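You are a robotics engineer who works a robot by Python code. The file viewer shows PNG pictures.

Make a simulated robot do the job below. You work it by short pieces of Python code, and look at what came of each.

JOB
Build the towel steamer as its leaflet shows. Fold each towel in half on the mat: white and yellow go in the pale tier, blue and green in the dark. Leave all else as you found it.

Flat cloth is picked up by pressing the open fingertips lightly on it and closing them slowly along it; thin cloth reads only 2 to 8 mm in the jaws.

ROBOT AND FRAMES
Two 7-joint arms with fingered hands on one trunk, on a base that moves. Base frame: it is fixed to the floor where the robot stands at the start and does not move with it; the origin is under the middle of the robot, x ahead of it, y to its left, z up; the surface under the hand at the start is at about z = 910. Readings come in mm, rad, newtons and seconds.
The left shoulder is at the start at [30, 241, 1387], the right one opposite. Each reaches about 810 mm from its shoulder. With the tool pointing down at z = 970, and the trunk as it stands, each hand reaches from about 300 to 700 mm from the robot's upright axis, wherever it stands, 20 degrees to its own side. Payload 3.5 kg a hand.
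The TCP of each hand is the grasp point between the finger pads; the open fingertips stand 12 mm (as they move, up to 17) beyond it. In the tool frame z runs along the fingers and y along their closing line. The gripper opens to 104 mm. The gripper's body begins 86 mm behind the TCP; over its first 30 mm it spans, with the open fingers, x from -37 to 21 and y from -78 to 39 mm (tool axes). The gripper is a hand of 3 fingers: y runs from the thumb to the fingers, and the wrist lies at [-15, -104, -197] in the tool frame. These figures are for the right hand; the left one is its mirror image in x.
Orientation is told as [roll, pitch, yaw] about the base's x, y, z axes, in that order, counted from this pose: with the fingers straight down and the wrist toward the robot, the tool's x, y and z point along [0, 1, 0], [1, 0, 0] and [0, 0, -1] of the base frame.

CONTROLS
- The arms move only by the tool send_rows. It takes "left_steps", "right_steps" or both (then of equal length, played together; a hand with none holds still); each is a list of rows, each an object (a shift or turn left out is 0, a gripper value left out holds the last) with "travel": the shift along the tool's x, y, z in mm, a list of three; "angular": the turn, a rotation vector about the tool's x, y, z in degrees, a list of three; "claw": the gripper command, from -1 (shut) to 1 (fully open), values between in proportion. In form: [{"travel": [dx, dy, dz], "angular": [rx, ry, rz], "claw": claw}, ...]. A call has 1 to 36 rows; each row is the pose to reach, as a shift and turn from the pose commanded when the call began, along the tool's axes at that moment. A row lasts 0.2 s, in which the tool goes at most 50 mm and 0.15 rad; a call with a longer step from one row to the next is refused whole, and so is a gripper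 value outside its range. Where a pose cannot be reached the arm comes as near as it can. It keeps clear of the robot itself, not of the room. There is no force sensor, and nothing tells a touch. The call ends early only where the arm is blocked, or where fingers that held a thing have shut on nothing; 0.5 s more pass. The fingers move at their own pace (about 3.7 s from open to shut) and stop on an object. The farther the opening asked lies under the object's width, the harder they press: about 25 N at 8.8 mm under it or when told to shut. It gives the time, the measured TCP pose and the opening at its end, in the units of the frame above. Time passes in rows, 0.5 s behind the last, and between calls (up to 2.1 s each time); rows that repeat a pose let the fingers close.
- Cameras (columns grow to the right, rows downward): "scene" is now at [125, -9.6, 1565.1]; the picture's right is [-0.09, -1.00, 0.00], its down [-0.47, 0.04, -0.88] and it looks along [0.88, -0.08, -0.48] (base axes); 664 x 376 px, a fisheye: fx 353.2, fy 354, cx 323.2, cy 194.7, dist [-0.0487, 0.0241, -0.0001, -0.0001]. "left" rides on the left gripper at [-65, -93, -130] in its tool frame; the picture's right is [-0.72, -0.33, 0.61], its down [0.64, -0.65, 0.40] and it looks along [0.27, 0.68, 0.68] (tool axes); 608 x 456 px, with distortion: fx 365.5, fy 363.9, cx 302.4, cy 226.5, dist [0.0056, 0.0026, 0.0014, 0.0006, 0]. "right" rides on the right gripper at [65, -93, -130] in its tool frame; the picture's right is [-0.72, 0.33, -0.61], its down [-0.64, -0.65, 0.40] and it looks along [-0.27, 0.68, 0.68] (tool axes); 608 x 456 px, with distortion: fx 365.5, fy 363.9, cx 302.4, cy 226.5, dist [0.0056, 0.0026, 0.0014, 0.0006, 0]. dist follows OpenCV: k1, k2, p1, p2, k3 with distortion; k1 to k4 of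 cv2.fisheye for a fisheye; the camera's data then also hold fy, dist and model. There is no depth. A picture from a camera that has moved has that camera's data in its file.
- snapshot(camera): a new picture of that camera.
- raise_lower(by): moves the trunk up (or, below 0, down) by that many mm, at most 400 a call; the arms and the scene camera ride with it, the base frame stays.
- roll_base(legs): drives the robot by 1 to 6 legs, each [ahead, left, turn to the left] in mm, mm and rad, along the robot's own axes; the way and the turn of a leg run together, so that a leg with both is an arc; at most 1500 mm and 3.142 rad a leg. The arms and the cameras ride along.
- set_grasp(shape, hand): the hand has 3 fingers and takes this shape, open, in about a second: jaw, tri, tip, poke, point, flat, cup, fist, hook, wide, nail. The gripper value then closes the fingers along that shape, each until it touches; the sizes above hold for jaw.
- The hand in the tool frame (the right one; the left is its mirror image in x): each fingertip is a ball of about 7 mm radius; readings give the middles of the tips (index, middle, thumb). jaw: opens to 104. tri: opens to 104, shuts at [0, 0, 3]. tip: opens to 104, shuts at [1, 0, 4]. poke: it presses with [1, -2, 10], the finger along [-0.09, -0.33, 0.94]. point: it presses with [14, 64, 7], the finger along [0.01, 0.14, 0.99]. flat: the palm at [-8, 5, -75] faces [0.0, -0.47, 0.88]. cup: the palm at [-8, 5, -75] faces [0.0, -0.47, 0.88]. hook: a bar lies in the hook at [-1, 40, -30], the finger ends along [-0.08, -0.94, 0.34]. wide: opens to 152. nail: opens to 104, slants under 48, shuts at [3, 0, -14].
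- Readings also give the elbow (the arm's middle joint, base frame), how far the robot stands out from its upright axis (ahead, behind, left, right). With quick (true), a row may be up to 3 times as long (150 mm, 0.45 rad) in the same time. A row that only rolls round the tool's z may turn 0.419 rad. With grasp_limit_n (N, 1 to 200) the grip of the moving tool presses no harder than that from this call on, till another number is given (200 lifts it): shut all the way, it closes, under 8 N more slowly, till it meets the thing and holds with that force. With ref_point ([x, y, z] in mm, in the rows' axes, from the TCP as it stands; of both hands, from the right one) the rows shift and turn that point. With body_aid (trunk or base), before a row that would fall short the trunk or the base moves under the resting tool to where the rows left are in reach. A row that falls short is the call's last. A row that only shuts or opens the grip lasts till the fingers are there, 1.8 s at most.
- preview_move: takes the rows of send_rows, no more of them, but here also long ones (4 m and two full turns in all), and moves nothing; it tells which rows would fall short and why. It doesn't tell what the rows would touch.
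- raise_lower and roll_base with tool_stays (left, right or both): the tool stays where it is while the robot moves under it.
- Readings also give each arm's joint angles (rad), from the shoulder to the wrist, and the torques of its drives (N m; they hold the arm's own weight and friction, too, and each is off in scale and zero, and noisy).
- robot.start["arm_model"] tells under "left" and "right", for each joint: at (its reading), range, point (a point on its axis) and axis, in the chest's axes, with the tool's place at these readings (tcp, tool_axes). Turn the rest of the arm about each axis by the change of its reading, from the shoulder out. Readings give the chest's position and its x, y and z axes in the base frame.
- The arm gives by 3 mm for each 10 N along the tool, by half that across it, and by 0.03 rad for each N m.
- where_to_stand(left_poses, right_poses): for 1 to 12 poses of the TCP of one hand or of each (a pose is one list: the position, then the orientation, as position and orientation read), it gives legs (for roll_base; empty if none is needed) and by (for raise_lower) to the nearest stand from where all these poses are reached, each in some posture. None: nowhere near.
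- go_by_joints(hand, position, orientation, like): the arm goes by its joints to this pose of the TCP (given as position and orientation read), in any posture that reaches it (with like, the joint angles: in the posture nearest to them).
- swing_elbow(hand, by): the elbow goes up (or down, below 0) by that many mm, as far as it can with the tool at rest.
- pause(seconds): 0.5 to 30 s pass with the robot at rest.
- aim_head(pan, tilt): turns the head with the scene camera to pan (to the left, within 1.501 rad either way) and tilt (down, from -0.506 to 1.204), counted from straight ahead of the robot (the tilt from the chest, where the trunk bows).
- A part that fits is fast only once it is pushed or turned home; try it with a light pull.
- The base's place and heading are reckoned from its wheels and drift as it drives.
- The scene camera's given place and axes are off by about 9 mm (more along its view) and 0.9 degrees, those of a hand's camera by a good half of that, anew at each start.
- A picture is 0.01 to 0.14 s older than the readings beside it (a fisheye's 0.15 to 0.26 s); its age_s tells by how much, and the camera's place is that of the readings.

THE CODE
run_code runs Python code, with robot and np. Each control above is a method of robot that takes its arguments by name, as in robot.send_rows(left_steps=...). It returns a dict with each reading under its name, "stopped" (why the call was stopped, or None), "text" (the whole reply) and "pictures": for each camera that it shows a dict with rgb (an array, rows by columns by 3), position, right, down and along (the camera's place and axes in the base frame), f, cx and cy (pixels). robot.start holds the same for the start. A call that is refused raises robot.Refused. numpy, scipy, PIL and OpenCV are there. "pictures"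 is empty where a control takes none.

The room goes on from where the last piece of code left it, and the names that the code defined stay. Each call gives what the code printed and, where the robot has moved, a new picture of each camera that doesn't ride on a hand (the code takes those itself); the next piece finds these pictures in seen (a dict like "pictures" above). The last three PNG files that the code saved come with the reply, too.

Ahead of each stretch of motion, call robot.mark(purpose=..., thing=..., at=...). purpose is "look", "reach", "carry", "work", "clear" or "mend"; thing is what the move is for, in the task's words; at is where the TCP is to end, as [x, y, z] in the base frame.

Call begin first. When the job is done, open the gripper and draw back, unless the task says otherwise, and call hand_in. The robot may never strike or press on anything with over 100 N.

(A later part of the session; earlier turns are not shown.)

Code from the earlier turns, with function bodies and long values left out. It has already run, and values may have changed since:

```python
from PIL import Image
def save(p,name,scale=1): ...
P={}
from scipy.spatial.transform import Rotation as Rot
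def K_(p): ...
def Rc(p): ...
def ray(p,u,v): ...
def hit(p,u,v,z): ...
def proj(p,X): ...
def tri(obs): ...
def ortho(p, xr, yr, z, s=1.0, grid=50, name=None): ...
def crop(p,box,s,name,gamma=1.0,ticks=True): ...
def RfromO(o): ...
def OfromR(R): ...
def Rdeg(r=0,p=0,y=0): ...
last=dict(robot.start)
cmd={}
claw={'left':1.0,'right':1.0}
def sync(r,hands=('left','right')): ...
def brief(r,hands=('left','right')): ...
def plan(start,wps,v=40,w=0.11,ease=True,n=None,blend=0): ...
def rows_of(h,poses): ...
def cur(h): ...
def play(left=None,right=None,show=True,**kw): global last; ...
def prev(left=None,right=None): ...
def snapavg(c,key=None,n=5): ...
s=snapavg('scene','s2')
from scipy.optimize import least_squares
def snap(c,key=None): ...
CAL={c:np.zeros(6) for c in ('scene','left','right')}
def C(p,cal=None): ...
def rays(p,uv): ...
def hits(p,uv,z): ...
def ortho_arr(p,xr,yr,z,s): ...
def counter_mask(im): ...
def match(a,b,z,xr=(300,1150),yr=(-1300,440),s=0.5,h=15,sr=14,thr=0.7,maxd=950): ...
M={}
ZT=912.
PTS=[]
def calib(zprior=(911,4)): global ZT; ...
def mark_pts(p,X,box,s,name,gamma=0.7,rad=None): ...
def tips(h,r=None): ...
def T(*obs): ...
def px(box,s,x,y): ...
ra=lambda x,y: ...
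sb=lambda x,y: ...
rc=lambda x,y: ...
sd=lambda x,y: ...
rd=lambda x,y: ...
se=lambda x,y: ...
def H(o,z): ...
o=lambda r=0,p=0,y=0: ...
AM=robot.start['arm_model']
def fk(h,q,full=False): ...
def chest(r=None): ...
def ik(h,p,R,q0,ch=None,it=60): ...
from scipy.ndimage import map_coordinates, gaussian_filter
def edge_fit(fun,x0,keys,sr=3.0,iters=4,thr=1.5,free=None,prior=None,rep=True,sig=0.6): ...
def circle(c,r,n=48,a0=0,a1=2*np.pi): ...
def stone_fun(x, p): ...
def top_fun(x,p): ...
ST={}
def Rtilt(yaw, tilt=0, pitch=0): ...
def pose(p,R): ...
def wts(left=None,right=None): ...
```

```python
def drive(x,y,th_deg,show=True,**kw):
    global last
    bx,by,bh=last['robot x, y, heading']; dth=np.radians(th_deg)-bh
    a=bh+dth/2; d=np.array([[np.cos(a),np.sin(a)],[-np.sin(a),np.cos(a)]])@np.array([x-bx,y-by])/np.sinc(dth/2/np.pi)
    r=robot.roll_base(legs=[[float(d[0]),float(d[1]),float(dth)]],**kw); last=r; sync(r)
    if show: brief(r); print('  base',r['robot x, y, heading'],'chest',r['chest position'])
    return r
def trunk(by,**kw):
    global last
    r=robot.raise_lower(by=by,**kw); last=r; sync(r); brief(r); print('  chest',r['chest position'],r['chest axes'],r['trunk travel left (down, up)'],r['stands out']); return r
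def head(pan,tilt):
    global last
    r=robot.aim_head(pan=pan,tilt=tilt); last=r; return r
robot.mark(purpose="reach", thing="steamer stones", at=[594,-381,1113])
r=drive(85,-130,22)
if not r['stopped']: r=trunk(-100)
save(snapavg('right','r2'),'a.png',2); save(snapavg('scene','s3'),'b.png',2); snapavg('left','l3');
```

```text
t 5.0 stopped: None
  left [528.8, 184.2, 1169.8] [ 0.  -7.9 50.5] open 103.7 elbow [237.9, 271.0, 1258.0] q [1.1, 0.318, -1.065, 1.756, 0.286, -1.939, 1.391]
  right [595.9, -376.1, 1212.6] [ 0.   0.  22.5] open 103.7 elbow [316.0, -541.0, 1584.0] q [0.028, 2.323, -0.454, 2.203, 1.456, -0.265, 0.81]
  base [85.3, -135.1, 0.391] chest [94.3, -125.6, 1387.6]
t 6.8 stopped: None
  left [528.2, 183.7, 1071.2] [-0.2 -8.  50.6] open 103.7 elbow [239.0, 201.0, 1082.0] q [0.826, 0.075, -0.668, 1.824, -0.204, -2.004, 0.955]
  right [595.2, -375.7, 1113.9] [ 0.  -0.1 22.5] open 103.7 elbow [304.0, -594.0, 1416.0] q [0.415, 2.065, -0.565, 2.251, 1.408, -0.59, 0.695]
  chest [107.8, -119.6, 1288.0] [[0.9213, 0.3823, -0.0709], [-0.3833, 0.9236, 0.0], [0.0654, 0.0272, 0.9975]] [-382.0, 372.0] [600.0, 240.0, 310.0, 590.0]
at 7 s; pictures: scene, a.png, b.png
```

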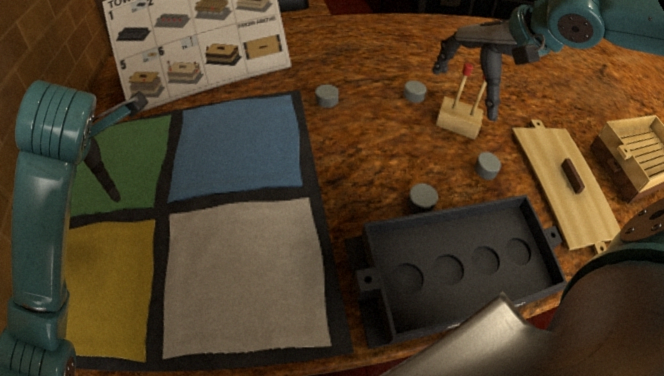

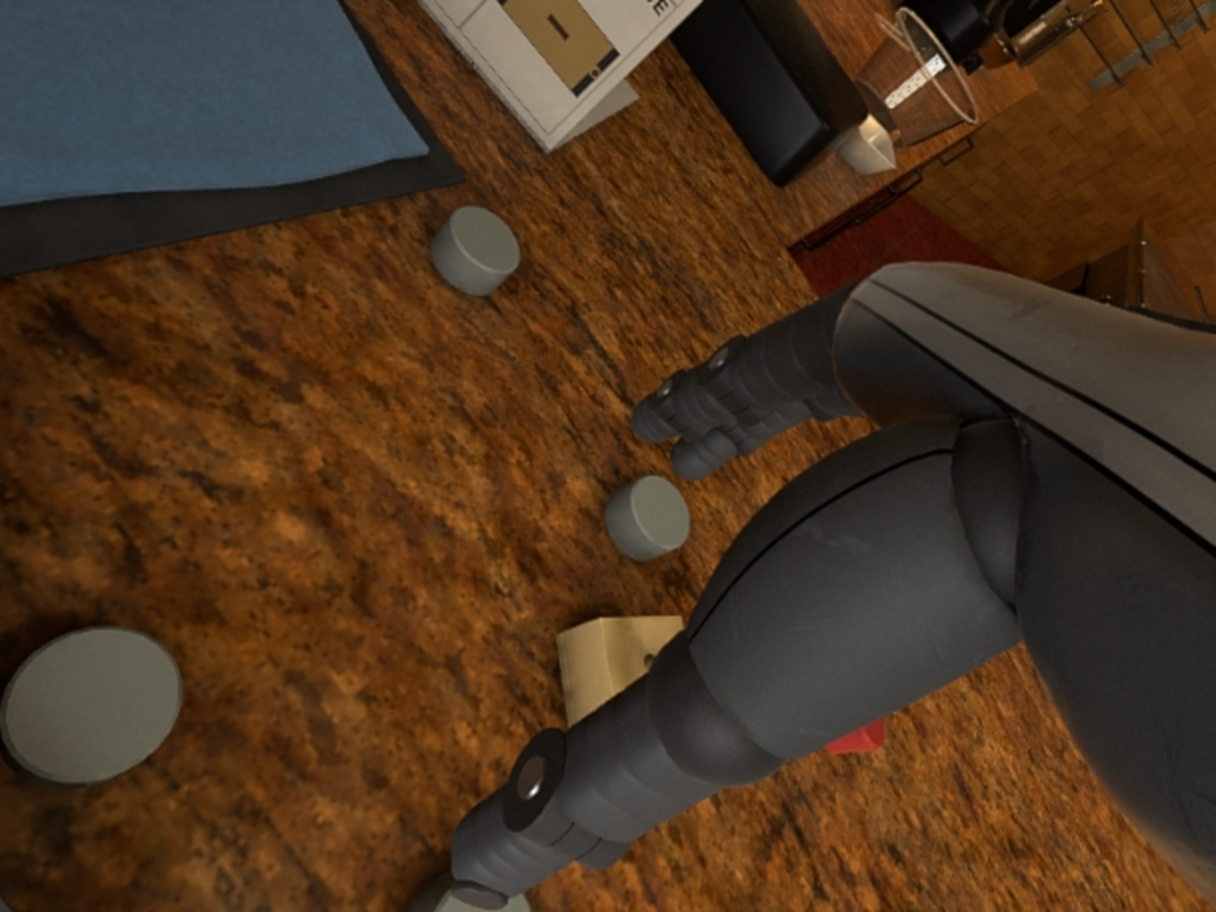

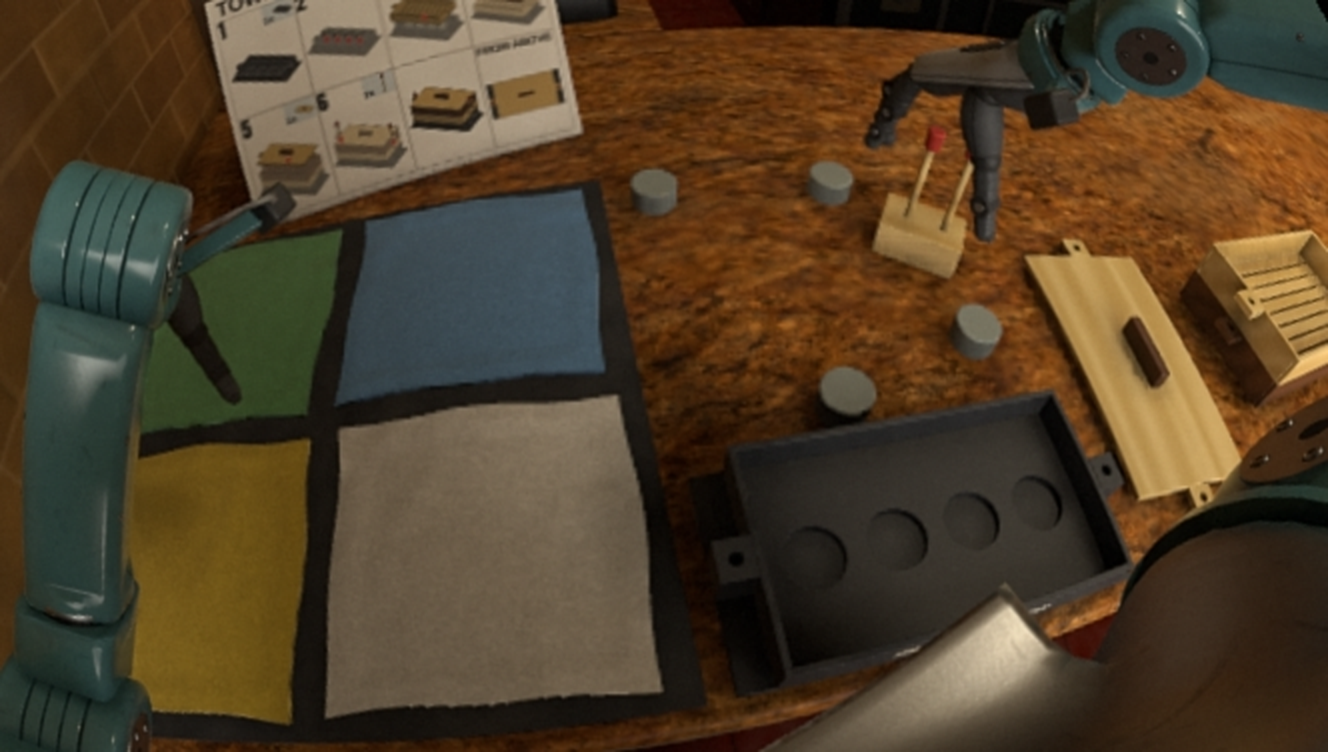

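```python
STN={0:np.zeros(3),1:np.zeros(3)}; stn=1
for k in P: P[k]['stn']=1 if k in('r2','s3','l3') else 0
def snap(c,key=None):
    p=robot.snapshot(camera=c)['pictures'][c]; p['cam']=c; p['stn']=stn
    p['tool']={h:(np.array(last[h+'_position'],float),RfromO(last[h+'_orientation'])) for h in ('left','right')}
    p['base']=np.array(last['robot x, y, heading'],float)
    if key: P[key]=p
    return p
def Rz(deg): return Rot.from_euler('z',deg,degrees=True).as_matrix()
PIV=np.array([450,-375,0.])
def toW(p,R=None,s=None):
    s=STN[stn] if s is None else s; Q=Rz(s[2]); w=Q@(np.array(p,float)-PIV)+PIV+[s[0],s[1],0]
    return w if R is None else (w,Q@R)
def toT(p,R=None,s=None):
    s=STN[stn] if s is None else s; Q=Rz(-s[2]); w=Q@(np.array(p,float)-PIV-[s[0],s[1],0])+PIV
    return w if R is None else (w,Q@R)
def C(p,cal=None,st=None,own=None):
    if isinstance(p,str): p=P[p]
    x=(cal or CAL)[p['cam']]+(p.get('own',0) if own is None else own); R=Rc(p); q=dict(p)
    pos=np.array(p['position'])+R.T@x[:3]; R2=Rot.from_rotvec(np.radians(x[3:])).as_matrix()@R
    pos,Rw=toW(pos,R2.T,(st or STN)[p['stn']])
    q['position']=pos; q['right'],q['down'],q['along']=Rw.T
    return q
def cur(h): return toW(*cmd[h])+(claw[h],)
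def meas(h,r=None):
    r=r or last; return toW(r[h+'_position'],RfromO(r[h+'_orientation']))
def tips(h,r=None):
    r=r or last; p,R=meas(h,r); return p+np.array(r[h+'_fingertips'])@R.T
def rows_of(h,poses):
    p0,Rr=toW(*cmd[h])
    return [dict(travel=[float(x) for x in Rr.T@(p-p0)],angular=[float(x) for x in np.degrees(Rot.from_matrix(Rr.T@R).as_rotvec())],claw=float(np.clip(c,-1,1))) for p,R,c in poses]
def brief(r,hands=('left','right')):
    print('t',r['time'],'stopped:',r['stopped'])
    for h in hands:
        p,R=meas(h,r); print(' ',h,'W',p,np.round(np.degrees(OfromR(R)),1),'open',r[h+'_opening'],'elbow',r[h+'_elbow'],'q',r[h+'_joint angles'])
    ex=[l for l in r['text'].split('\n') if not any(l.startswith(k) for k in ('time','left_','right_','trunk travel','robot x','stands out','chest','head pan','left joints allow','right joints allow'))]
    if ex: print('  ',ex)
def play(left=None,right=None,show=True,**kw):
    global last
    D={h:list(q) for h,q in (('left',left),('right',right)) if q}
    N=max(len(q) for q in D.values())
    for h in D: D[h]+=[D[h][-1]]*(N-len(D[h]))
    nch=-(-N//36); sz=-(-N//nch)
    for i in range(0,N,sz):
        r=robot.send_rows(**{h+'_steps':rows_of(h,q[i:i+sz]) for h,q in D.items()},**kw); last=r
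        short=False
        for h,q in D.items():
            e=q[i:i+sz][-1]; cmd[h]=toT(e[0],e[1]); claw[h]=e[2]
            if np.linalg.norm(meas(h,r)[0]-e[0])>15: short=True
        if r['stopped'] or short:
            sync(r,D.keys()); print('STOPPED/SHORT',r['text']); break
    if show: brief(r,D.keys())
    return r
def calib(keys,stns,zprior=(910.5,2),cams=True):
    global ZT
    names=['scene','left','right']; MM={k:m for k,m in M.items() if len(m)>3 and (k[0] in keys or k[1] in keys)}
    def unpack(x):
        cal={n:x[6*i:6*i+6] for i,n in enumerate(names)}; st=dict(STN)
        for i,s in enumerate(stns): st[s]=x[19+3*i:22+3*i]
        o=19+3*len(stns); own={k:x[o+6*i:o+6*i+6] for i,k in enumerate(keys)}
        return cal,x[18],st,own
    x0=np.concatenate([CAL[n] for n in names]+[[ZT]]+[STN[s] for s in stns]+[P[k].get('own',np.zeros(6)) for k in keys])
    fr=np.arange(0 if cams else 19,len(x0))
    def res(y,rep=False):
        x=x0.copy(); x[fr]=y; cal,z,st,own=unpack(x); R=[]
        cc={k:C(k,cal,st,own.get(k)) for k in set(sum(MM.keys(),()))}
        for (a,b),m in MM.items():
            pa,pb=cc[a],cc[b]; Xm=(hits(pa,m[:,:2],z)+hits(pb,m[:,2:],z))/2
            e=np.r_[(proj(pa,Xm)-m[:,:2]).ravel(),(proj(pb,Xm)-m[:,2:]).ravel()]
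            if rep: print(f'{a}-{b} n={len(m)} {np.median(abs(e)):.2f};',end=' ')
            R.append(e/0.2*min(1,np.sqrt(25/len(m))))
        for k,X,uv,sg in PTS: R.append((proj(C(k,cal,st,own.get(k)),X)[0]-uv)/sg)
        for n in names:
            sp,sa=(7,0.6) if n=='scene' else (3.3,0.4); R.append(cal[n]/np.array([sp]*3+[sa]*3))
        for k in keys: R.append(own[k]/np.array([0.5]*3+[0.07]*3))
        for s in stns: R.append(st[s]/np.array([40,40,3]))
        R.append([(z-zprior[0])/zprior[1]])
        return np.concatenate(R)
    o=least_squares(res,x0[fr],loss='soft_l1',f_scale=2.0,x_scale='jac'); x=x0.copy(); x[fr]=o.x
    cal,ZT,st,own=unpack(x); res(o.x,True); print()
    CAL.update(cal); STN.update(st)
    for k in keys: P[k]['own']=own[k]
    f=lambda a:np.round(a,2).tolist()
    if cams: print({n:f(CAL[n]) for n in names},'ZT',round(ZT,2),'sd',f(np.sqrt(np.diag(np.linalg.inv(o.jac.T@o.jac)))[:19]))
    print('stn',{s:f(STN[s]) for s in stns},'own',{k:f(own[k]) for k in keys[-4:]})
def addm(pairs,**kw):
    for a,b in pairs: M[a,b]=match(a,b,ZT,**kw)
addm([('s3','s2'),('s3','r1'),('r2','s3'),('r2','r1'),('r2','s2'),('s3','left'),('r2','left'),('s3','scene')])
calib(['scene','s2','left','r1','r2','s3'],[1])
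for n in 'ABCD': ST[n]=edge_fit(top_fun if n=='A' else stone_fun,ST[n],['r1','s2','s3']+(['r2'] if n!='B' else []))
SE=[edge_fit(top_fun,c+[928,26.2],['r1','s2','s3'],thr=1.0) for c in ([395.4,-271],[400.9,-341],[405.8,-411],[410.5,-481])]
```

```text
r1-s2 n=111 0.04; r1-scene n=99 0.04; left-s2 n=35 0.05; left-scene n=23 0.05; left-r1 n=28 0.05; s2-scene n=133 0.04; s3-s2 n=140 0.04; s3-r1 n=126 0.03; r2-s3 n=86 0.04; r2-r1 n=76 0.02; r2-s2 n=86 0.03; s3-left n=40 0.04; r2-left n=42 0.05; s3-scene n=121 0.04; 
{'scene': [7.37, -2.56, 17.9, 0.38, 0.41, 0.47], 'left': [2.01, -0.37, -3.62, 0.38, 0.04, -0.28], 'right': [-5.37, 0.48, -1.35, 0.55, -0.45, 0.96]} ZT 910.22 sd [2.1, 1.77, 1.54, 0.09, 0.12, 0.13, 1.62, 2.2, 1.92, 0.14, 0.13, 0.15, 2.65, 1.78, 1.57, 0.12, 0.11, 0.13, 1.67]
stn {1: [1.11, 0.12, -0.15]} own {'left': [0.04, -0.01, -0.07, 0.01, 0.0, -0.01], 'r1': [0.02, -0.06, 0.21, 0.01, -0.02, -0.01], 'r2': [-0.12, 0.07, -0.24, 0.01, 0.01, 0.03], 's3': [-0.03, 0.0, 0.52, 0.05, -0.02, 0.02]}
fit [533.37, -330.54, 936.59, 24.98] n 186 med 0.17
fit [597.42, -490.17, 937.92, 24.39, 27.21] n 132 med 0.14
fit [821.47, -195.43, 937.78, 24.43, 26.64] n 172 med 0.13
fit [826.34, -398.55, 938.51, 24.14, 27.43] n 174 med 0.11
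fit [392.95, -270.85, 927.72, 25.92] n 109 med 0.13
fit [398.16, -340.59, 927.34, 26.07] n 142 med 0.13
fit [403.16, -410.44, 927.4, 26.15] n 144 med 0.12
fit [408.06, -480.13, 927.98, 26.23] n 135 med 0.12
at 7 s; pictures: none, as the robot has not moved
```

```python
def cl(mm): return mm/52.-1
def go(h,wps,**kw): return plan(cur(h),wps,**kw)
A=ST['A']
seq=[([A[0],A[1],1000],Rdeg(0,0,80),cl(72)),([A[0],A[1],935],None),([A[0],A[1],1010],None),([408,-480,1010],Rdeg(0,0,45)),([408,-480,948],None),([408,-480,1010],None),
     ([597,-490,1000],Rdeg(0,0,45)),([597,-490,935],None),([597,-490,1010],None),([403,-410,1010],None),([403,-410,948],None),([403,-410,1010],None)]
prev(right=go('right',seq))
seq2=[([821,-195,1000],Rdeg(0,0,20)),([821,-195,935],None),([821,-195,1010],None),([393,-271,1010],Rdeg(0,0,45)),([393,-271,948],None),([393,-271,1010],None),([826,-398,1100],Rdeg(0,0,0)),([826,-398,935],None)]
prev(right=go('right',seq2))
```

```text
PREVIEW right hand would fall short: row 32, 35, 36 (row 32: joint 4 at its end (1 is at the shoulder); short by 20.0 mm and 0.0 rad; the last pose is in reach with the trunk moved by 50.0 mm; with body_aid the robot looks for a place from which the rows are in reach)
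right fingertips at the last pose, as now bent (base frame): [[439.0, -365.0, 1006.0], [451.0, -376.0, 1005.0], [360.0, -452.0, 1007.0]]
PREVIEW right hand would fall short: row 18, 19, 20, 21, 22, 23, 24 (row 18: joint 4 at its end (1 is at the shoulder); short by 35.0 mm and 0.035 rad; another posture of the arm reaches the last pose; with body_aid the robot looks for a place from which the rows are in reach)
right fingertips at the last pose, as now bent (base frame): [[883.0, -391.0, 931.0], [884.0, -408.0, 930.0], [766.0, -397.0, 932.0]]
at 7 s; pictures: scene
```

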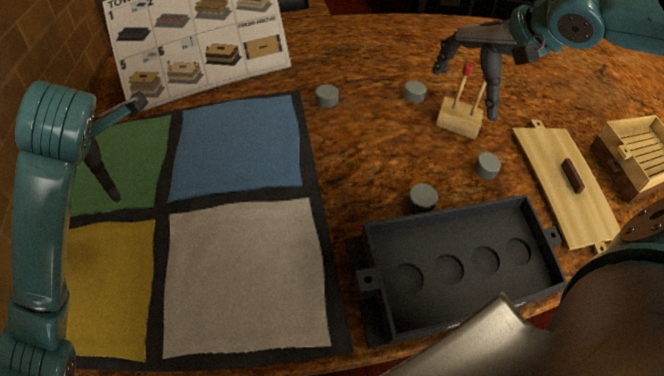

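```python
def chestW(dz=0):
    c,Rch=chest(); c,Rch=toW(c,Rch)
    fwd=np.array([Rch[0,0],Rch[1,0],0]); fwd/=np.linalg.norm(fwd)
    return c+[0,0,dz]-fwd*0.147*dz, Rch@Rot.from_euler('y',-0.043*dz/100).as_matrix()
q0=last['right_joint angles']
for dz in (0,50,70):
    print('dz',dz)
    for pos,yaws in (([393,-271,995],(-45,0,45,55)),([398,-341,995],(-45,0,45,55)),([403,-410,995],(0,45,55)),([408,-480,995],(0,45)),([821,-195,935],(10,20)),([826,-398,935],(-15,0))):
        print('  ',pos,[(y,)+tuple(np.round([(s:=ik('right',pos,Rdeg(0,0,y),q0,chestW(dz),150))[1],s[0][3]],2).tolist()) for y in yaws])
```

```text
dz 0
   [393, -271, 995] [(-45, 53.96, 2.46), (0, 101.46, 2.46), (45, 73.29, 2.46), (55, 60.93, 2.46)]
   [398, -341, 995] [(-45, 74.67, 2.46), (0, 105.73, 2.46), (45, 49.03, 2.46), (55, 37.81, 2.46)]
   [403, -410, 995] [(0, 69.64, 2.46), (45, 17.01, 2.46), (55, 6.69, 2.46)]
   [408, -480, 995] [(0, 30.09, 2.46), (45, 0.02, 2.34)]
   [821, -195, 935] [(10, 0.15, 1.02), (20, 0.19, 0.98)]
   [826, -398, 935] [(-15, 0.23, 1.08), (0, 0.03, 1.05)]
dz 50
   [393, -271, 995] [(-45, 33.33, 2.46), (0, 72.78, 2.46), (45, 48.96, 2.46), (55, 37.72, 2.46)]
   [398, -341, 995] [(-45, 49.38, 2.46), (0, 77.6, 2.46), (45, 28.04, 2.46), (55, 17.63, 2.46)]
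   [403, -410, 995] [(0, 47.73, 2.46), (45, 0.02, 2.46), (55, 0.08, 2.4)]
   [408, -480, 995] [(0, 11.31, 2.46), (45, 0.24, 2.26)]
   [821, -195, 935] [(10, 0.17, 0.78), (20, 0.02, 0.74)]
   [826, -398, 935] [(-15, 0.09, 0.87), (0, 0.02, 0.83)]
dz 70
   [393, -271, 995] [(-45, 22.84, 2.46), (0, 56.17, 2.46), (45, 36.22, 2.46), (55, 25.92, 2.46)]
   [398, -341, 995] [(-45, 36.51, 2.46), (0, 60.6, 2.46), (45, 17.41, 2.46), (55, 7.54, 2.46)]
   [403, -410, 995] [(0, 35.53, 2.46), (45, 0.16, 2.41), (55, 0.03, 2.36)]
   [408, -480, 995] [(0, 1.19, 2.46), (45, 0.02, 2.21)]
   [821, -195, 935] [(10, 0.05, 0.64), (20, 0.09, 0.58)]
   [826, -398, 935] [(-15, 0.02, 0.75), (0, 0.16, 0.71)]
at 7 s; pictures: none, as the robot has not moved
```

```python
Cc=ST['C']
q=go('right',[([Cc[0]-10,Cc[1]-8,1020],Rdeg(0,0,15),cl(74)),([Cc[0],Cc[1],985],None)],blend=0.7)
robot.mark(purpose="reach", thing="far left stone", at=[float(v) for v in toT([Cc[0],Cc[1],935])])
r=play(right=q); print(r['right_fingertips'])
save(snapavg('right','r3'),'a.png',2)
addm([('r3','r2'),('r3','s3'),('r3','r1')],maxd=800)
calib(['scene','s2','left','r1','r2','s3','r3'],[1])
ST['C']=edge_fit(stone_fun,ST['C'],['r1','s2','s3','r2','r3'])
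```

```text
STOPPED/SHORT time: 9.4
left_position: [528.2, 184.5, 1070.2]
left_orientation: [-0.002, -0.14, 0.881]
left_opening: 103.7
left_shape: jaw
left_fingertips: [[-6.5, 57.9, 3.0], [11.2, 59.2, 4.0], [0.5, -59.6, 2.5]]
left_joint angles: [0.822, 0.079, -0.67, 1.822, -0.202, -1.998, 0.956]
left_joint torques: [13.67, -1.19, 3.16, 2.66, -0.59, 0.47, 0.02]
left_elbow: [238.0, 201.0, 1082.0]
right_position: [808.1, -203.8, 1008.8]
right_orientation: [0.0, 0.007, 0.265]
right_opening: 74.2
right_shape: jaw
right_fingertips: [[6.2, 44.3, 4.0], [-11.0, 44.1, 4.3], [-0.3, -45.0, 3.6]]
right_joint angles: [-1.171, 2.557, 0.576, 1.22, 1.614, -0.447, 0.887]
right_joint torques: [14.14, 0.98, 3.04, -2.15, -0.29, 0.4, 0.06]
right_elbow: [512.0, -379.0, 1349.0]
right hand out of reach, approached as far as the arm can: row 10 (row 10: joint 1, 2 at its end (1 is at the shoulder); short by 20.0 mm and 0.0 rad)
right joints allow a turn about the tool's z of: [0.0, 0.0]
trunk travel left (down, up): [-382.0, 372.0]
robot x, y, heading: [85.5, -135.4, 0.391]
stands out: [710.0, 240.0, 310.0, 470.0]
chest position: [107.9, -119.7, 1289.1]
chest axes: [[0.9213, 0.3823, -0.0705], [-0.3832, 0.9236, 0.0001], [0.0651, 0.0269, 0.9975]]
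head pan, tilt: [-0.499, 0.948]
t 9.4 stopped: None
  right W [ 809.7 -204.6 1008.8] [ 0.   0.4 15. ] open 74.2 elbow [512.0, -379.0, 1349.0] q [-1.171, 2.557, 0.576, 1.22, 1.614, -0.447, 0.887]
   ['right hand out of reach, approached as far as the arm can: row 10 (row 10: joint 1, 2 at its end (1 is at the shoulder); short by 20.0 mm and 0.0 rad)']
[[6.2, 44.3, 4.0], [-11.0, 44.1, 4.3], [-0.3, -45.0, 3.6]]
r1-s2 n=111 0.04; r1-scene n=99 0.04; left-s2 n=35 0.05; left-scene n=23 0.05; left-r1 n=28 0.05; s2-scene n=133 0.04; s3-s2 n=140 0.04; s3-r1 n=126 0.03; r2-s3 n=86 0.04; r2-r1 n=76 0.02; r2-s2 n=86 0.03; s3-left n=40 0.04; r2-left n=42 0.04; s3-scene n=121 0.04; r3-r2 n=4 0.03; r3-s3 n=4 0.03; 
{'scene': [7.35, -2.44, 17.91, 0.37, 0.38, 0.37], 'left': [2.14, -0.55, -3.96, 0.33, 0.05, -0.36], 'right': [-5.96, 0.88, -1.5, 0.58, -0.48, 0.86]} ZT 910.4 sd [2.01, 1.59, 1.46, 0.08, 0.1, 0.1, 1.58, 1.84, 1.92, 0.12, 0.12, 0.14, 2.21, 1.72, 1.43, 0.1, 0.1, 0.1, 1.6]
stn {1: [1.01, 0.12, -0.14]} own {'r1': [0.03, -0.14, 0.22, 0.0, -0.02, -0.01], 'r2': [0.13, 0.04, -0.3, -0.0, -0.01, 0.02], 's3': [-0.08, 0.0, 0.6, 0.04, -0.01, 0.01], 'r3': [-0.27, 0.11, 0.04, 0.01, 0.02, 0.0]}
fit [821.31, -195.72, 937.79, 24.44, 26.69] n 215 med 0.13
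at 9 s; pictures: scene, a.png
```

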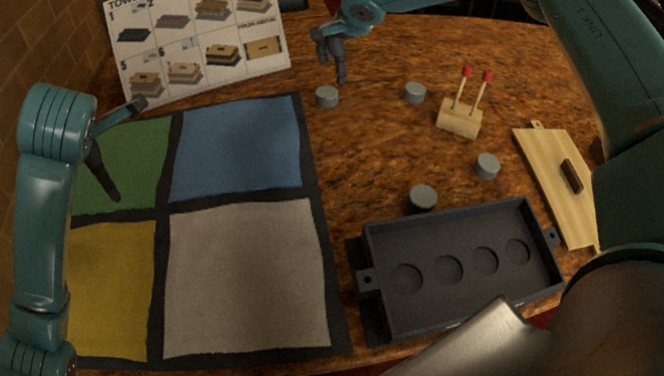

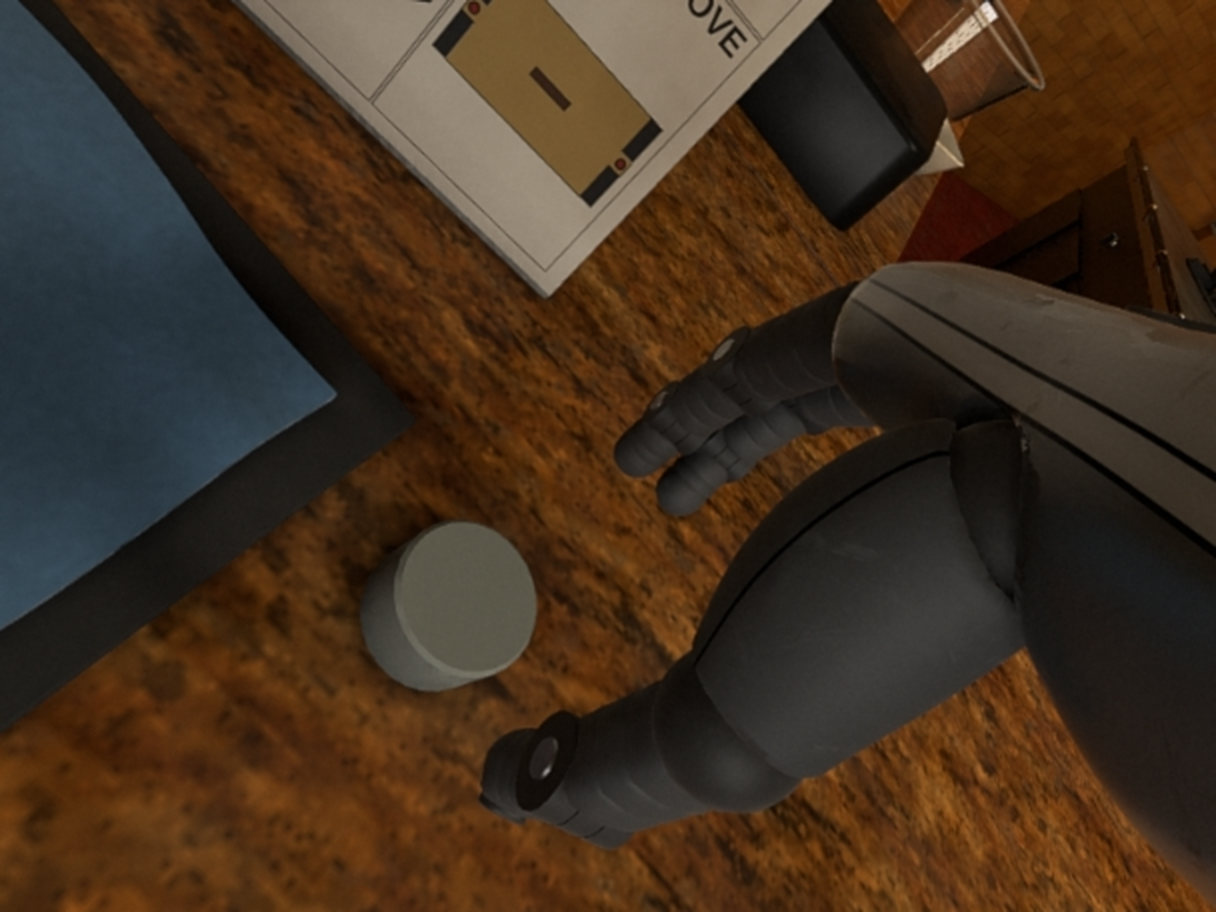

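```python
def postures(h,p,R,ch=None,n=60,seed=0):
    rng=np.random.default_rng(seed); lo,hi=np.array(AM[h]['range']).T; out=[]
    ch=ch or chestW()
    for i in range(n):
        q,e,a,el=ik(h,p,R,rng.uniform(lo,hi),ch,80)
        if e<1 and a<0.5: out.append((q,el,float(np.minimum(q-lo,hi-q).min())))
    return out
def jpath(h,qa,qb,ch=None,n=11):
    c,Rch=ch or chestW(); out=[]
    for f in np.linspace(0,1,n):
        X,Rt,pts,_=fk(h,np.array(qa)*(1-f)+np.array(qb)*f,True); out.append(np.r_[c+Rch@X,c+Rch@pts[3],c+Rch@pts[5]])
    return np.array(out)
np.set_printoptions(precision=2,suppress=True,linewidth=200)
S=postures('right',[821,-195,985],Rdeg(0,0,15))
for q,el,m in sorted(S,key=lambda s:-s[2])[:10]: print(q,el.round(),round(m,2))
best=sorted(S,key=lambda s:-s[2])[0][0]
print(jpath('right',last['right_joint angles'],best).round())
S4=postures('right',[408,-480,1010],Rdeg(0,0,45),n=100)
for q,el,m in sorted(S4,key=lambda s:-s[1][2]): 
    if abs(q[4])<2.4: print(q,el.round(),round(m,2))
prev(right=[(np.array([821,-195,935.]),Rdeg(0,0,15),0.4)])
```

```text
[ 1.38  0.72 -1.47  1.1   1.04 -0.88  0.68] [ 507. -408. 1228.] 1.07
[ 1.61  0.7  -1.91  1.1  -1.89  0.71 -2.36] [ 514. -401. 1269.] 0.64
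[ 0.89  0.23  0.01  1.1   0.15 -1.29  0.01] [ 463. -306. 1109.] 0.63
[ 1.69  0.67 -2.09  1.1   1.34 -0.63  0.82] [ 517. -393. 1286.] 0.48
[ 1.22  0.69 -1.14  1.1  -2.26  0.99 -2.56] [ 500. -404. 1196.] 0.44
[ 0.94 -0.    0.4   1.1  -0.17 -1.29 -0.25] [ 453. -249. 1114.] 0.4
[ 1.12  0.64 -0.92  1.1  -2.37  1.06 -2.64] [ 494. -396. 1176.] 0.36
[ 1.79  0.61 -2.32  1.1  -1.66  0.53 -2.29] [ 518. -380. 1307.] 0.25
[ 1.79 -0.2   2.31  1.1  -1.43 -0.57 -1.05] [ 482. -184. 1313.] 0.2
[ 1.82  0.59 -2.39  1.1   1.54 -0.49  0.85] [ 519. -374. 1314.] 0.17
[[ 810. -204. 1009.  513. -379. 1349.  714. -245. 1207.]
 [ 858. -368. 1097.  483. -443. 1389.  729. -366. 1279.]
 [ 847. -520. 1148.  442. -504. 1402.  708. -482. 1319.]
 [ 802. -636. 1144.  401. -555. 1387.  671. -577. 1316.]
 [ 753. -697. 1093.  370. -589. 1349.  636. -636. 1274.]
 [ 722. -696. 1015.  358. -603. 1297.  619. -651. 1209.]
 [ 717. -638.  941.  367. -595. 1245.  627. -620. 1145.]
 [ 736. -539.  894.  394. -566. 1204.  654. -549. 1102.]
 [ 766. -420.  886.  434. -522. 1185.  689. -452. 1094.]
 [ 796. -301.  918.  475. -467. 1193.  716. -343. 1123.]
 [ 821. -195.  985.  507. -408. 1228.  724. -237. 1182.]]
[-0.09  2.39 -1.4   2.36  1.3   0.7   0.  ] [ 341. -529. 1485.] 0.15
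[-0.2   2.4  -1.37  2.36  1.35  0.78 -0.03] [ 361. -517. 1483.] 0.15
[ 2.92  0.73  1.78  2.36  1.36  0.8  -0.04] [ 365. -515. 1482.] 0.05
[ 2.92  0.74  1.78  2.36  1.36  0.8  -0.04] [ 365. -515. 1482.] 0.05
[ 0.25  2.36 -1.52  2.36 -2.09 -0.45 -2.95] [ 278. -561. 1479.] 0.05
[ 0.25  2.36 -1.52  2.36 -2.09 -0.45 -2.95] [ 278. -561. 1479.] 0.05
[ 0.25  2.36 -1.52  2.36 -2.09 -0.45 -2.95] [ 278. -561. 1479.] 0.05
[ 0.25  2.36 -1.52  2.36 -2.09 -0.45 -2.95] [ 278. -561. 1479.] 0.05
[ 0.25  2.36 -1.52  2.36 -2.09 -0.45 -2.95] [ 278. -561. 1479.] 0.05
[ 0.25  2.36 -1.52  2.36 -2.09 -0.45 -2.95] [ 277. -561. 1479.] 0.05
[ 0.26  2.36 -1.52  2.36  1.04  0.45  0.2 ] [ 276. -562. 1478.] 0.15
[-0.44  2.45 -1.31  2.36  1.44  0.98 -0.07] [ 404. -490. 1470.] 0.12
[-0.64  2.49 -1.27  2.36  1.51  1.15 -0.09] [ 438. -465. 1452.] 0.08
[-0.69  2.5  -1.26  2.36  1.52  1.19 -0.1 ] [ 446. -458. 1446.] 0.06
[-0.73  2.51 -1.25  2.36  1.53  1.23 -0.1 ] [ 452. -453. 1440.] 0.05
[ 0.97  2.4  -1.76  2.36 -0.67  0.3   1.8 ] [ 156. -603. 1410.] 0.15
[ 2.15  0.55  1.92  2.36  1.61  1.48 -0.1 ] [ 489. -418. 1397.] 0.15
[ 2.09  0.53  1.92  2.36  1.63  1.54 -0.09] [ 496. -410. 1385.] 0.15
[ 1.32  2.46 -1.85  2.36  1.98 -0.54 -0.91] [ 107. -608. 1349.] 0.1
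[ 1.33  2.46 -1.85  2.36 -1.17  0.55  2.24] [ 106. -608. 1347.] 0.1
[ 1.34  2.47 -1.86  2.36 -1.18  0.56  2.25] [ 104. -608. 1344.] 0.1
[ 1.9   0.47  1.92  2.36  1.7   1.72 -0.08] [ 513. -387. 1343.] 0.15
[ 1.38  2.48 -1.86  2.36 -1.21  0.59  2.27] [ 100. -608. 1336.] 0.09
[ 1.41  2.48 -1.87  2.36 -1.23  0.62  2.28] [  97. -607. 1330.] 0.08
[ 1.81  0.44  1.92  2.36  1.73  1.81 -0.06] [ 517. -377. 1322.] 0.15
[ 1.49  2.5  -1.88  2.36  1.86 -0.68 -0.82] [  89. -606. 1313.] 0.06
[ 1.51  2.51 -1.89  2.36  1.85 -0.7  -0.81] [  87. -605. 1309.] 0.06
[ 1.53  2.51 -1.89  2.36  1.84 -0.71 -0.81] [  86. -605. 1305.] 0.05
[ 1.53  2.51 -1.89  2.36  1.83 -0.72 -0.8 ] [  85. -605. 1304.] 0.05
[ 1.53  2.51 -1.89  2.36 -1.31  0.72  2.34] [  85. -604. 1303.] 0.05
[ 1.54  2.51 -1.89  2.36  1.83 -0.72 -0.8 ] [  85. -604. 1303.] 0.05
[ 1.54  2.51 -1.89  2.36  1.83 -0.72 -0.8 ] [  85. -604. 1303.] 0.05
[ 1.54  2.52 -1.89  2.36 -1.32  0.73  2.34] [  84. -604. 1302.] 0.05
[ 1.54  2.52 -1.89  2.36  1.83 -0.73 -0.8 ] [  84. -604. 1301.] 0.05
[ 1.7   0.41  1.91  2.36  1.77  1.93 -0.04] [ 521. -365. 1293.] 0.08
[ 1.7   0.4   1.91  2.36  1.77  1.93 -0.04] [ 521. -365. 1293.] 0.08
[ 1.68  0.4   1.91  2.36  1.78  1.94 -0.04] [ 521. -363. 1289.] 0.06
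[ 1.67  0.4   1.91  2.36  1.78  1.95 -0.04] [ 521. -362. 1287.] 0.06
[ 1.67  0.39  1.91  2.36  1.78  1.96 -0.04] [ 521. -362. 1285.] 0.05
[-1.1   0.47  1.22  2.36  1.62 -1.2  -0.71] [  66. -571. 1179.] 0.05
[-1.1   0.47  1.22  2.36  1.62 -1.2  -0.71] [  66. -571. 1179.] 0.05
[-1.1   0.47  1.22  2.36 -1.53  1.21  2.43] [  66. -571. 1178.] 0.05
[-1.1   0.47  1.22  2.36  1.62 -1.21 -0.71] [  66. -571. 1178.] 0.05
[-1.07  0.46  1.22  2.36 -1.54  1.24  2.43] [  67. -568. 1170.] 0.09
[-1.05  0.46  1.22  2.36  1.6  -1.26 -0.71] [  68. -566. 1166.] 0.1
[-0.88  0.4   1.23  2.36 -1.6   1.43  2.43] [  78. -546. 1125.] 0.15
[-0.85  0.39  1.24  2.36  1.53 -1.46 -0.71] [  80. -543. 1118.] 0.15
[-0.68  0.34  1.26  2.36 -1.67  1.64  2.42] [  99. -519. 1081.] 0.15
[-0.5   0.29  1.29  2.36  1.41 -1.83 -0.75] [ 127. -492. 1047.] 0.15
[-0.45  0.27  1.31  2.36 -1.75  1.89  2.38] [ 137. -484. 1038.] 0.12
[-0.44  0.27  1.31  2.36 -1.76  1.89  2.38] [ 138. -483. 1037.] 0.12
[-0.44  0.27  1.31  2.36  1.38 -1.9  -0.76] [ 139. -482. 1036.] 0.11
[-0.39  0.26  1.32  2.36 -1.78  1.94  2.37] [ 148. -475. 1030.] 0.06
[-0.39  0.26  1.32  2.36 -1.78  1.95  2.37] [ 148. -475. 1029.] 0.06
[-0.38  0.26  1.32  2.36 -1.78  1.95  2.37] [ 149. -474. 1029.] 0.06
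[-0.38  0.26  1.32  2.36 -1.78  1.95  2.37] [ 149. -474. 1029.] 0.05
[-0.38  0.26  1.32  2.36  1.36 -1.95 -0.77] [ 149. -474. 1029.] 0.05
[-0.38  0.26  1.32  2.36 -1.78  1.95  2.37] [ 149. -474. 1029.] 0.05
PREVIEW right hand would fall short: row 1 (row 1: joint 1, 2 at its end (1 is at the shoulder); short by 74.0 mm and 0.0 rad; another posture of the arm reaches the last pose; with body_aid the robot looks for a place from which the rows are in reach)
right fingertips at the last pose, as now bent (base frame): [[862.0, -177.0, 931.0], [866.0, -193.0, 931.0], [777.0, -206.0, 932.0]]
at 9 s; pictures: scene
```

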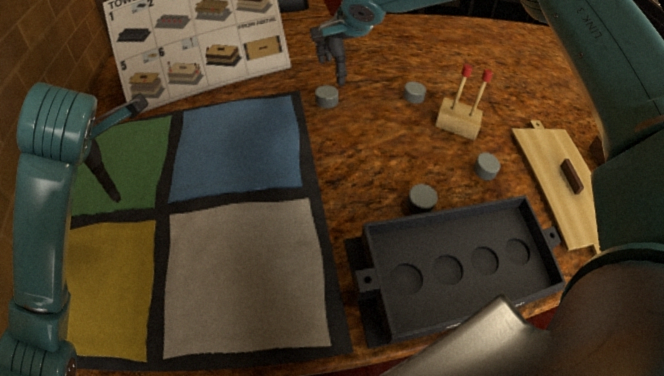

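```python
def selfmotion(h,steps=40,step=0.06,sign=1,p=None,R=None,q=None,ch=None):
    ch=ch or chestW(); q=np.array(q if q is not None else last[h+'_joint angles'],float)
    if p is None: p,R=meas(h)
    out=[]; nprev=None
    for i in range(steps):
        X,Rt,pts,axs=fk(h,q,True); J=np.r_[np.cross(axs,X-pts).T/300,axs.T]; n=np.linalg.svd(J)[2][-1]
        if nprev is None:
            dz=(fk(h,q+0.01*n,True)[2][3]-pts[3])[2]; n=n*np.sign(dz)*sign
        elif n@nprev<0: n=-n
        nprev=n; q,e,a,el=ik(h,p,R,q+step*n,ch); out.append((q,el,e))
    return out
for q,el,e in selfmotion('left',30,0.1)[::3]: print(q,el.round(),round(e,1))
for dz in (-70,-80,-90,-100):
    print(dz,ik('right',[821,-195,932],Rdeg(0,0,15),last['right_joint angles'],chestW(dz),200),ik('right',[826,-398,932],Rdeg(0,0,-15),last['right_joint angles'],chestW(dz),200))
```

```text
[ 0.74 -0.04 -0.54  1.83 -0.38 -1.95  0.79] [ 237.  165. 1067.] 0.2
[ 0.74 -0.03 -0.55  1.82 -0.36 -1.96  0.8 ] [ 237.  168. 1068.] 0.0
[ 0.74 -0.03 -0.55  1.82 -0.36 -1.96  0.8 ] [ 237.  168. 1068.] 0.0
[ 0.74 -0.03 -0.55  1.82 -0.36 -1.96  0.8 ] [ 237.  168. 1068.] 0.0
[ 0.74 -0.03 -0.55  1.82 -0.36 -1.96  0.8 ] [ 237.  168. 1068.] 0.0
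[ 0.74 -0.03 -0.55  1.82 -0.36 -1.96  0.8 ] [ 237.  168. 1068.] 0.0
[ 0.74 -0.03 -0.55  1.82 -0.36 -1.96  0.8 ] [ 237.  168. 1068.] 0.0
[ 0.74 -0.03 -0.55  1.82 -0.36 -1.96  0.8 ] [ 237.  168. 1068.] 0.0
[ 0.74 -0.03 -0.55  1.82 -0.36 -1.96  0.8 ] [ 237.  168. 1068.] 0.0
[ 0.74 -0.03 -0.55  1.82 -0.36 -1.96  0.8 ] [ 237.  168. 1068.] 0.0
-70 (array([-1.1 ,  2.52,  0.56,  1.32,  1.45, -0.43,  1.04]), np.float64(17.200941000554813), np.float64(1.208656416475555), array([ 518.3 , -388.1 , 1285.57])) (array([-1.02,  2.32,  0.34,  1.26,  1.45, -0.51,  1.29]), np.float64(0.027231034122411946), np.float64(0.005717740619972467), array([ 498.31, -450.21, 1285.81]))
-80 (array([-1.1 ,  2.52,  0.59,  1.3 ,  1.49, -0.46,  0.99]), np.float64(10.752915415204653), np.float64(0.8056043768547585), array([ 519.91, -386.79, 1275.04])) (array([-0.98,  2.31,  0.33,  1.28,  1.46, -0.53,  1.28]), np.float64(0.022047355790474104), np.float64(0.004699159780865917), array([ 496.33, -453.55, 1281.49]))
-90 (array([-1.1 ,  2.52,  0.63,  1.28,  1.53, -0.5 ,  0.94]), np.float64(4.69916012205096), np.float64(0.374543415366514), array([ 521.5 , -385.46, 1264.55])) (array([-0.94,  2.3 ,  0.33,  1.3 ,  1.47, -0.55,  1.26]), np.float64(0.018248524174030906), np.float64(0.003918571556555287), array([ 494.28, -456.76, 1276.9 ]))
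-100 (array([-1.1 ,  2.52,  0.65,  1.26,  1.56, -0.53,  0.89]), np.float64(0.039643911663628115), np.float64(0.004886288552124031), array([ 522.67, -384.48, 1255.61])) (array([-0.9 ,  2.29,  0.33,  1.31,  1.47, -0.57,  1.24]), np.float64(0.015482729682929996), np.float64(0.0033241887449362148), array([ 492.16, -459.83, 1272.04]))
at 9 s; pictures: none, as the robot has not moved
```

```python
def simq(h,poses,q=None,ch=None,show=True):
    q=np.array(last[h+'_joint angles'] if q is None else q,float); ch=ch or chestW(); E=[]; worst=0
    for p,R,c in poses:
        q,e,a,el=ik(h,p,R,q,ch); E.append(el); worst=max(worst,e)
    E=np.array(E)
    if show: print(h,'q',q,'elbow end',E[-1].round(),'min',E.min(0).round(),'max',E.max(0).round(),'worst',round(worst,1))
    return q
for tgt,R in (([520,60,1160],Rdeg(0,-15,0)),([520,100,1160],Rdeg(0,-25,10)),([540,60,1170],Rdeg(0,-25,0))):
    q=go('left',[(tgt,R)]); simq('left',q); prev(left=q)
```

```text
left q [ 0.81 -0.07 -0.55  2.11  0.14 -1.88  0.34] elbow end [ 254.  161. 1083.] min [ 236.  161. 1067.] max [ 254.  166. 1083.] worst 0.1
PREVIEW every row is in reach
left fingertips at the last pose, as now bent (base frame): [[575.0, 55.0, 1171.0], [576.0, 72.0, 1170.0], [462.0, 61.0, 1142.0]]
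left q [ 0.74  0.06 -0.61  2.23 -0.02 -1.75  0.47] elbow end [ 225.  192. 1065.] min [ 225.  168. 1062.] max [ 236.  192. 1067.] worst 0.1
PREVIEW every row is in reach
left fingertips at the last pose, as now bent (base frame): [[572.0, 104.0, 1180.0], [570.0, 121.0, 1180.0], [466.0, 92.0, 1132.0]]
left q [ 0.79  0.01 -0.61  2.15  0.11 -1.68  0.4 ] elbow end [ 241.  180. 1075.] min [ 233.  168. 1066.] max [ 241.  180. 1075.] worst 0.0
PREVIEW every row is in reach
left fingertips at the last pose, as now bent (base frame): [[592.0, 55.0, 1190.0], [593.0, 72.0, 1190.0], [485.0, 61.0, 1142.0]]
at 9 s; pictures: scene
```

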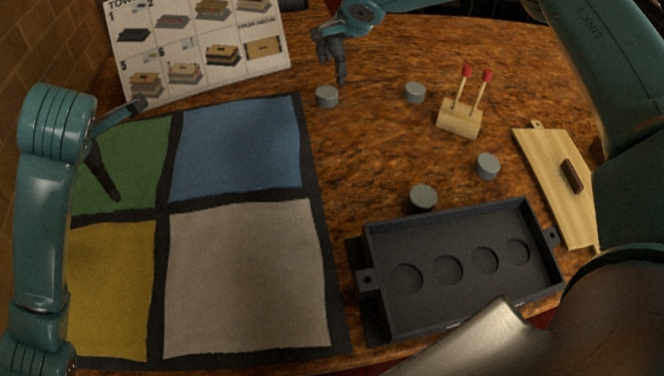

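```python
robot.mark(purpose="mend", thing="arm posture for the far stone", at=[809,-204,1009])
r=play(left=go('left',[([560,50,1140],Rdeg(0,-20,0))]))
if r['left_elbow'][2]>1110:
    r=trunk(-100,tool_stays='right')
    prev(right=go('right',[([821,-195.7,975],Rdeg(0,0,15)),([821,-195.7,930],None)]))
```

```text
t 12.0 stopped: None
  left W [ 560.57   50.55 1138.9 ] [  0.1 -19.9  -0.1] open 103.7 elbow [254.0, 249.0, 1131.0] q [1.037, 0.222, -0.906, 2.002, 0.333, -1.562, 0.754]
t 14.1 stopped: None
  left W [ 559.87   50.95 1039.3 ] [  0.  -19.8  -0. ] open 103.7 elbow [266.0, 203.0, 981.0] q [0.904, 0.054, -0.728, 2.1, 0.157, -1.702, 0.531]
  right W [ 810.24 -204.47 1010.1 ] [-0.   0.1 15. ] open 74.9 elbow [507.0, -408.0, 1306.0] q [-0.81, 2.456, 0.581, 1.422, 1.665, -0.63, 0.827]
  chest [131.8, -109.6, 1187.7] [[0.9142, 0.3794, -0.1424], [-0.3833, 0.9236, 0.0], [0.1316, 0.0546, 0.9898]] [-282.0, 472.0] [710.0, 240.0, 310.0, 490.0]
PREVIEW every row is in reach
right fingertips at the last pose, as now bent (base frame): [[860.0, -177.0, 925.0], [865.0, -194.0, 925.0], [776.0, -206.0, 926.0]]
at 14 s; pictures: scene
```

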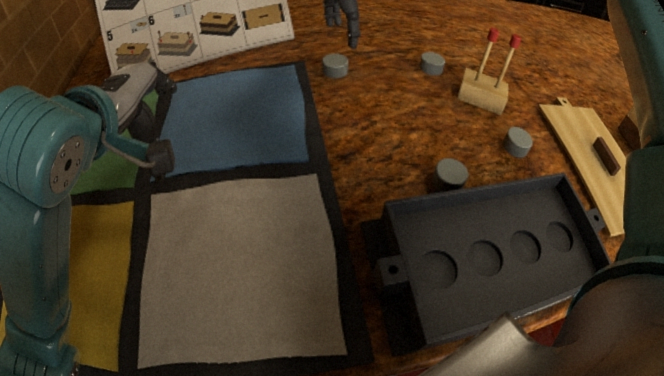

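```python
R=Rdeg(0,0,15); g=np.array([ST['C'][0],ST['C'][1],930.5])+1.5*R[:,0]
robot.mark(purpose="reach", thing="far left stone", at=[float(v) for v in toT(g)])
q=go('right',[(g+[0,0,45],R,cl(70)),(g,None,cl(68))],v=25,blend=0.6)
r=play(right=q)
snapavg('right','r4',3)
r=play(right=[(g,R,cl(36))]*2,grasp_limit_n=16); print(r['right_fingertips'])
snapavg('right','r5',3)
def side(keys,box,s,name,gamma=0.7):
    Is=[crop(P[k] if isinstance(k,str) else k,box,s,None,gamma) for k in keys]; W=Image.new('RGB',(sum(i.width for i in Is),Is[0].height)); x=0
    for i in Is: W.paste(i,(x,0)); x+=i.width
    W.save(name)
side(['r4','r5'],(200,190,400,430),3.5,'a.png',0.55)
```

```text
t 15.7 stopped: None
  right W [ 821.06 -194.    929.5 ] [-0.1  0.2 15.2] open 68.5 elbow [529.1, -382.0, 1264.0] q [-1.018, 2.519, 0.579, 1.325, 1.541, -0.494, 0.958]
t 17.1 stopped: None
  right W [ 821.26 -194.4   929.2 ] [ 0.   0.2 15. ] open 42.2 elbow [529.1, -382.0, 1264.0] q [-1.018, 2.519, 0.579, 1.325, 1.539, -0.492, 0.958]
[[5.5, 28.9, 3.7], [-11.1, 28.6, 3.7], [0.4, -29.8, 3.1]]
at 17 s; pictures: scene, a.png
```

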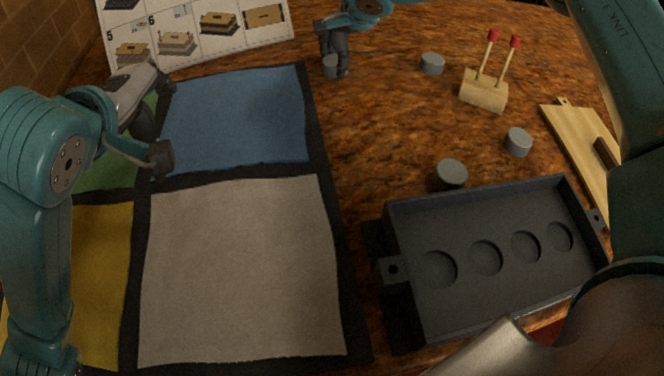

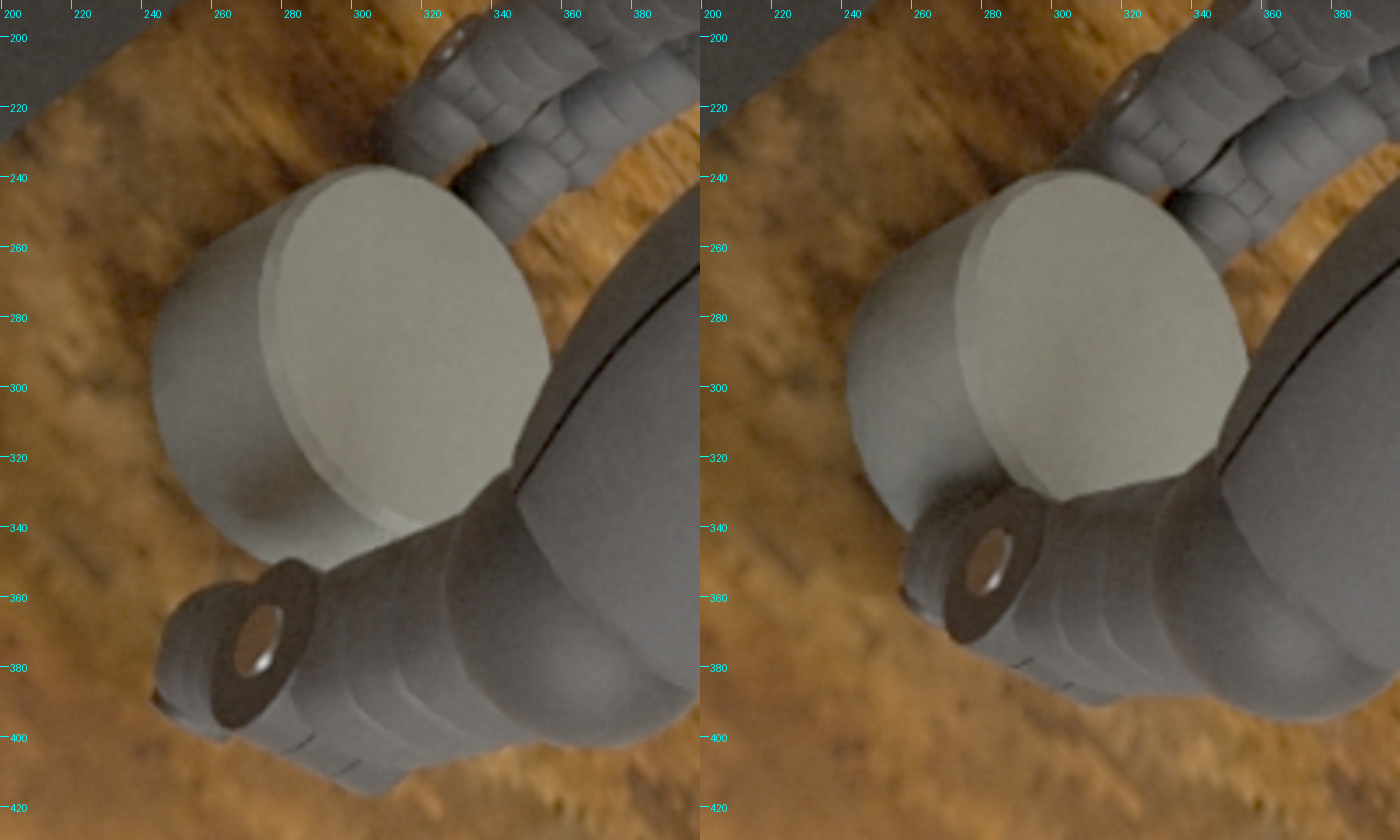

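```python
def inhand_stone(key,h='right'):
    p,R=toW(*P[key]['tool'][h],s=STN[P[key]['stn']]); c=C(key)
    def f(x,cam):
        a=np.arctan2(x[1]-cam['position'][1],x[0]-cam['position'][0])
        A=circle(x[:3],x[3]-1.0,24,a-0.6,a+1.3); B=circle([x[0],x[1],x[2]-x[4]],x[3],20,a+1.9,a+3.5)
        return np.r_[A[0],B[0]],np.r_[A[1],B[1]]
    return f,p,R
robot.mark(purpose="carry", thing="stone to the base's seat", at=[float(v) for v in toT([408,-480,943])])
f,p,R=inhand_stone('r5'); 
x=edge_fit(f,[821,-195.7,938,25,27.5],['r5'],free=[0,1],sr=4); offC=R.T@(np.array([x[0],x[1],910.4])-p); print('offset in tool',offC)
r=trunk(100)
R=Rdeg(0,0,45); tg=np.array([SE[3][0],SE[3][1],0])-R@offC*[1,1,0]
q=go('right',[(tg+[40,15,1005],R),(tg+[0,0,995],None),(tg+[0,0,965],None)],blend=0.6)
pr=prev(right=q)
if 'every row is in reach' in pr['text']:
    r=play(right=q); save(snapavg('right','r6',4),'a.png',2)
```

```text
fit [820.8, -196.23, 938.0, 25.0, 27.5] n 42 med 0.31
offset in tool [-1.65 -0.87 18.8 ]
t 18.6 stopped: None
  left W [ 561.17   51.25 1122.5 ] [  0.1 -19.6  -0. ] open 103.7 elbow [248.0, 200.0, 1076.0] q [0.866, 0.065, -0.719, 2.011, 0.183, -1.628, 0.52]
  right W [ 821.66 -194.   1013.6 ] [-0.3 -0.2 15. ] open 41.9 elbow [515.0, -375.0, 1336.0] q [-1.166, 2.559, 0.646, 1.18, 1.634, -0.508, 0.831]
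   ['right hand out of reach, approached as far as the arm can: row 1']
  chest [111.3, -118.3, 1275.1] [[0.9207, 0.3821, -0.0792], [-0.3833, 0.9236, 0.0001], [0.0732, 0.0303, 0.9969]] [-367.0, 387.0] [720.0, 240.0, 310.0, 470.0]
PREVIEW every row is in reach
right fingertips at the last pose, as now bent (base frame): [[421.0, -454.0, 962.0], [433.0, -466.0, 961.0], [385.0, -498.0, 962.0]]
t 22.4 stopped: None
  right W [ 406.75 -477.87  965.  ] [ 0.5 -0.2 45.1] open 41.9 elbow [234.0, -597.0, 1417.0] q [0.609, 2.269, -1.709, 2.327, 0.684, 0.255, 0.454]
at 22 s; pictures: scene, a.png
```

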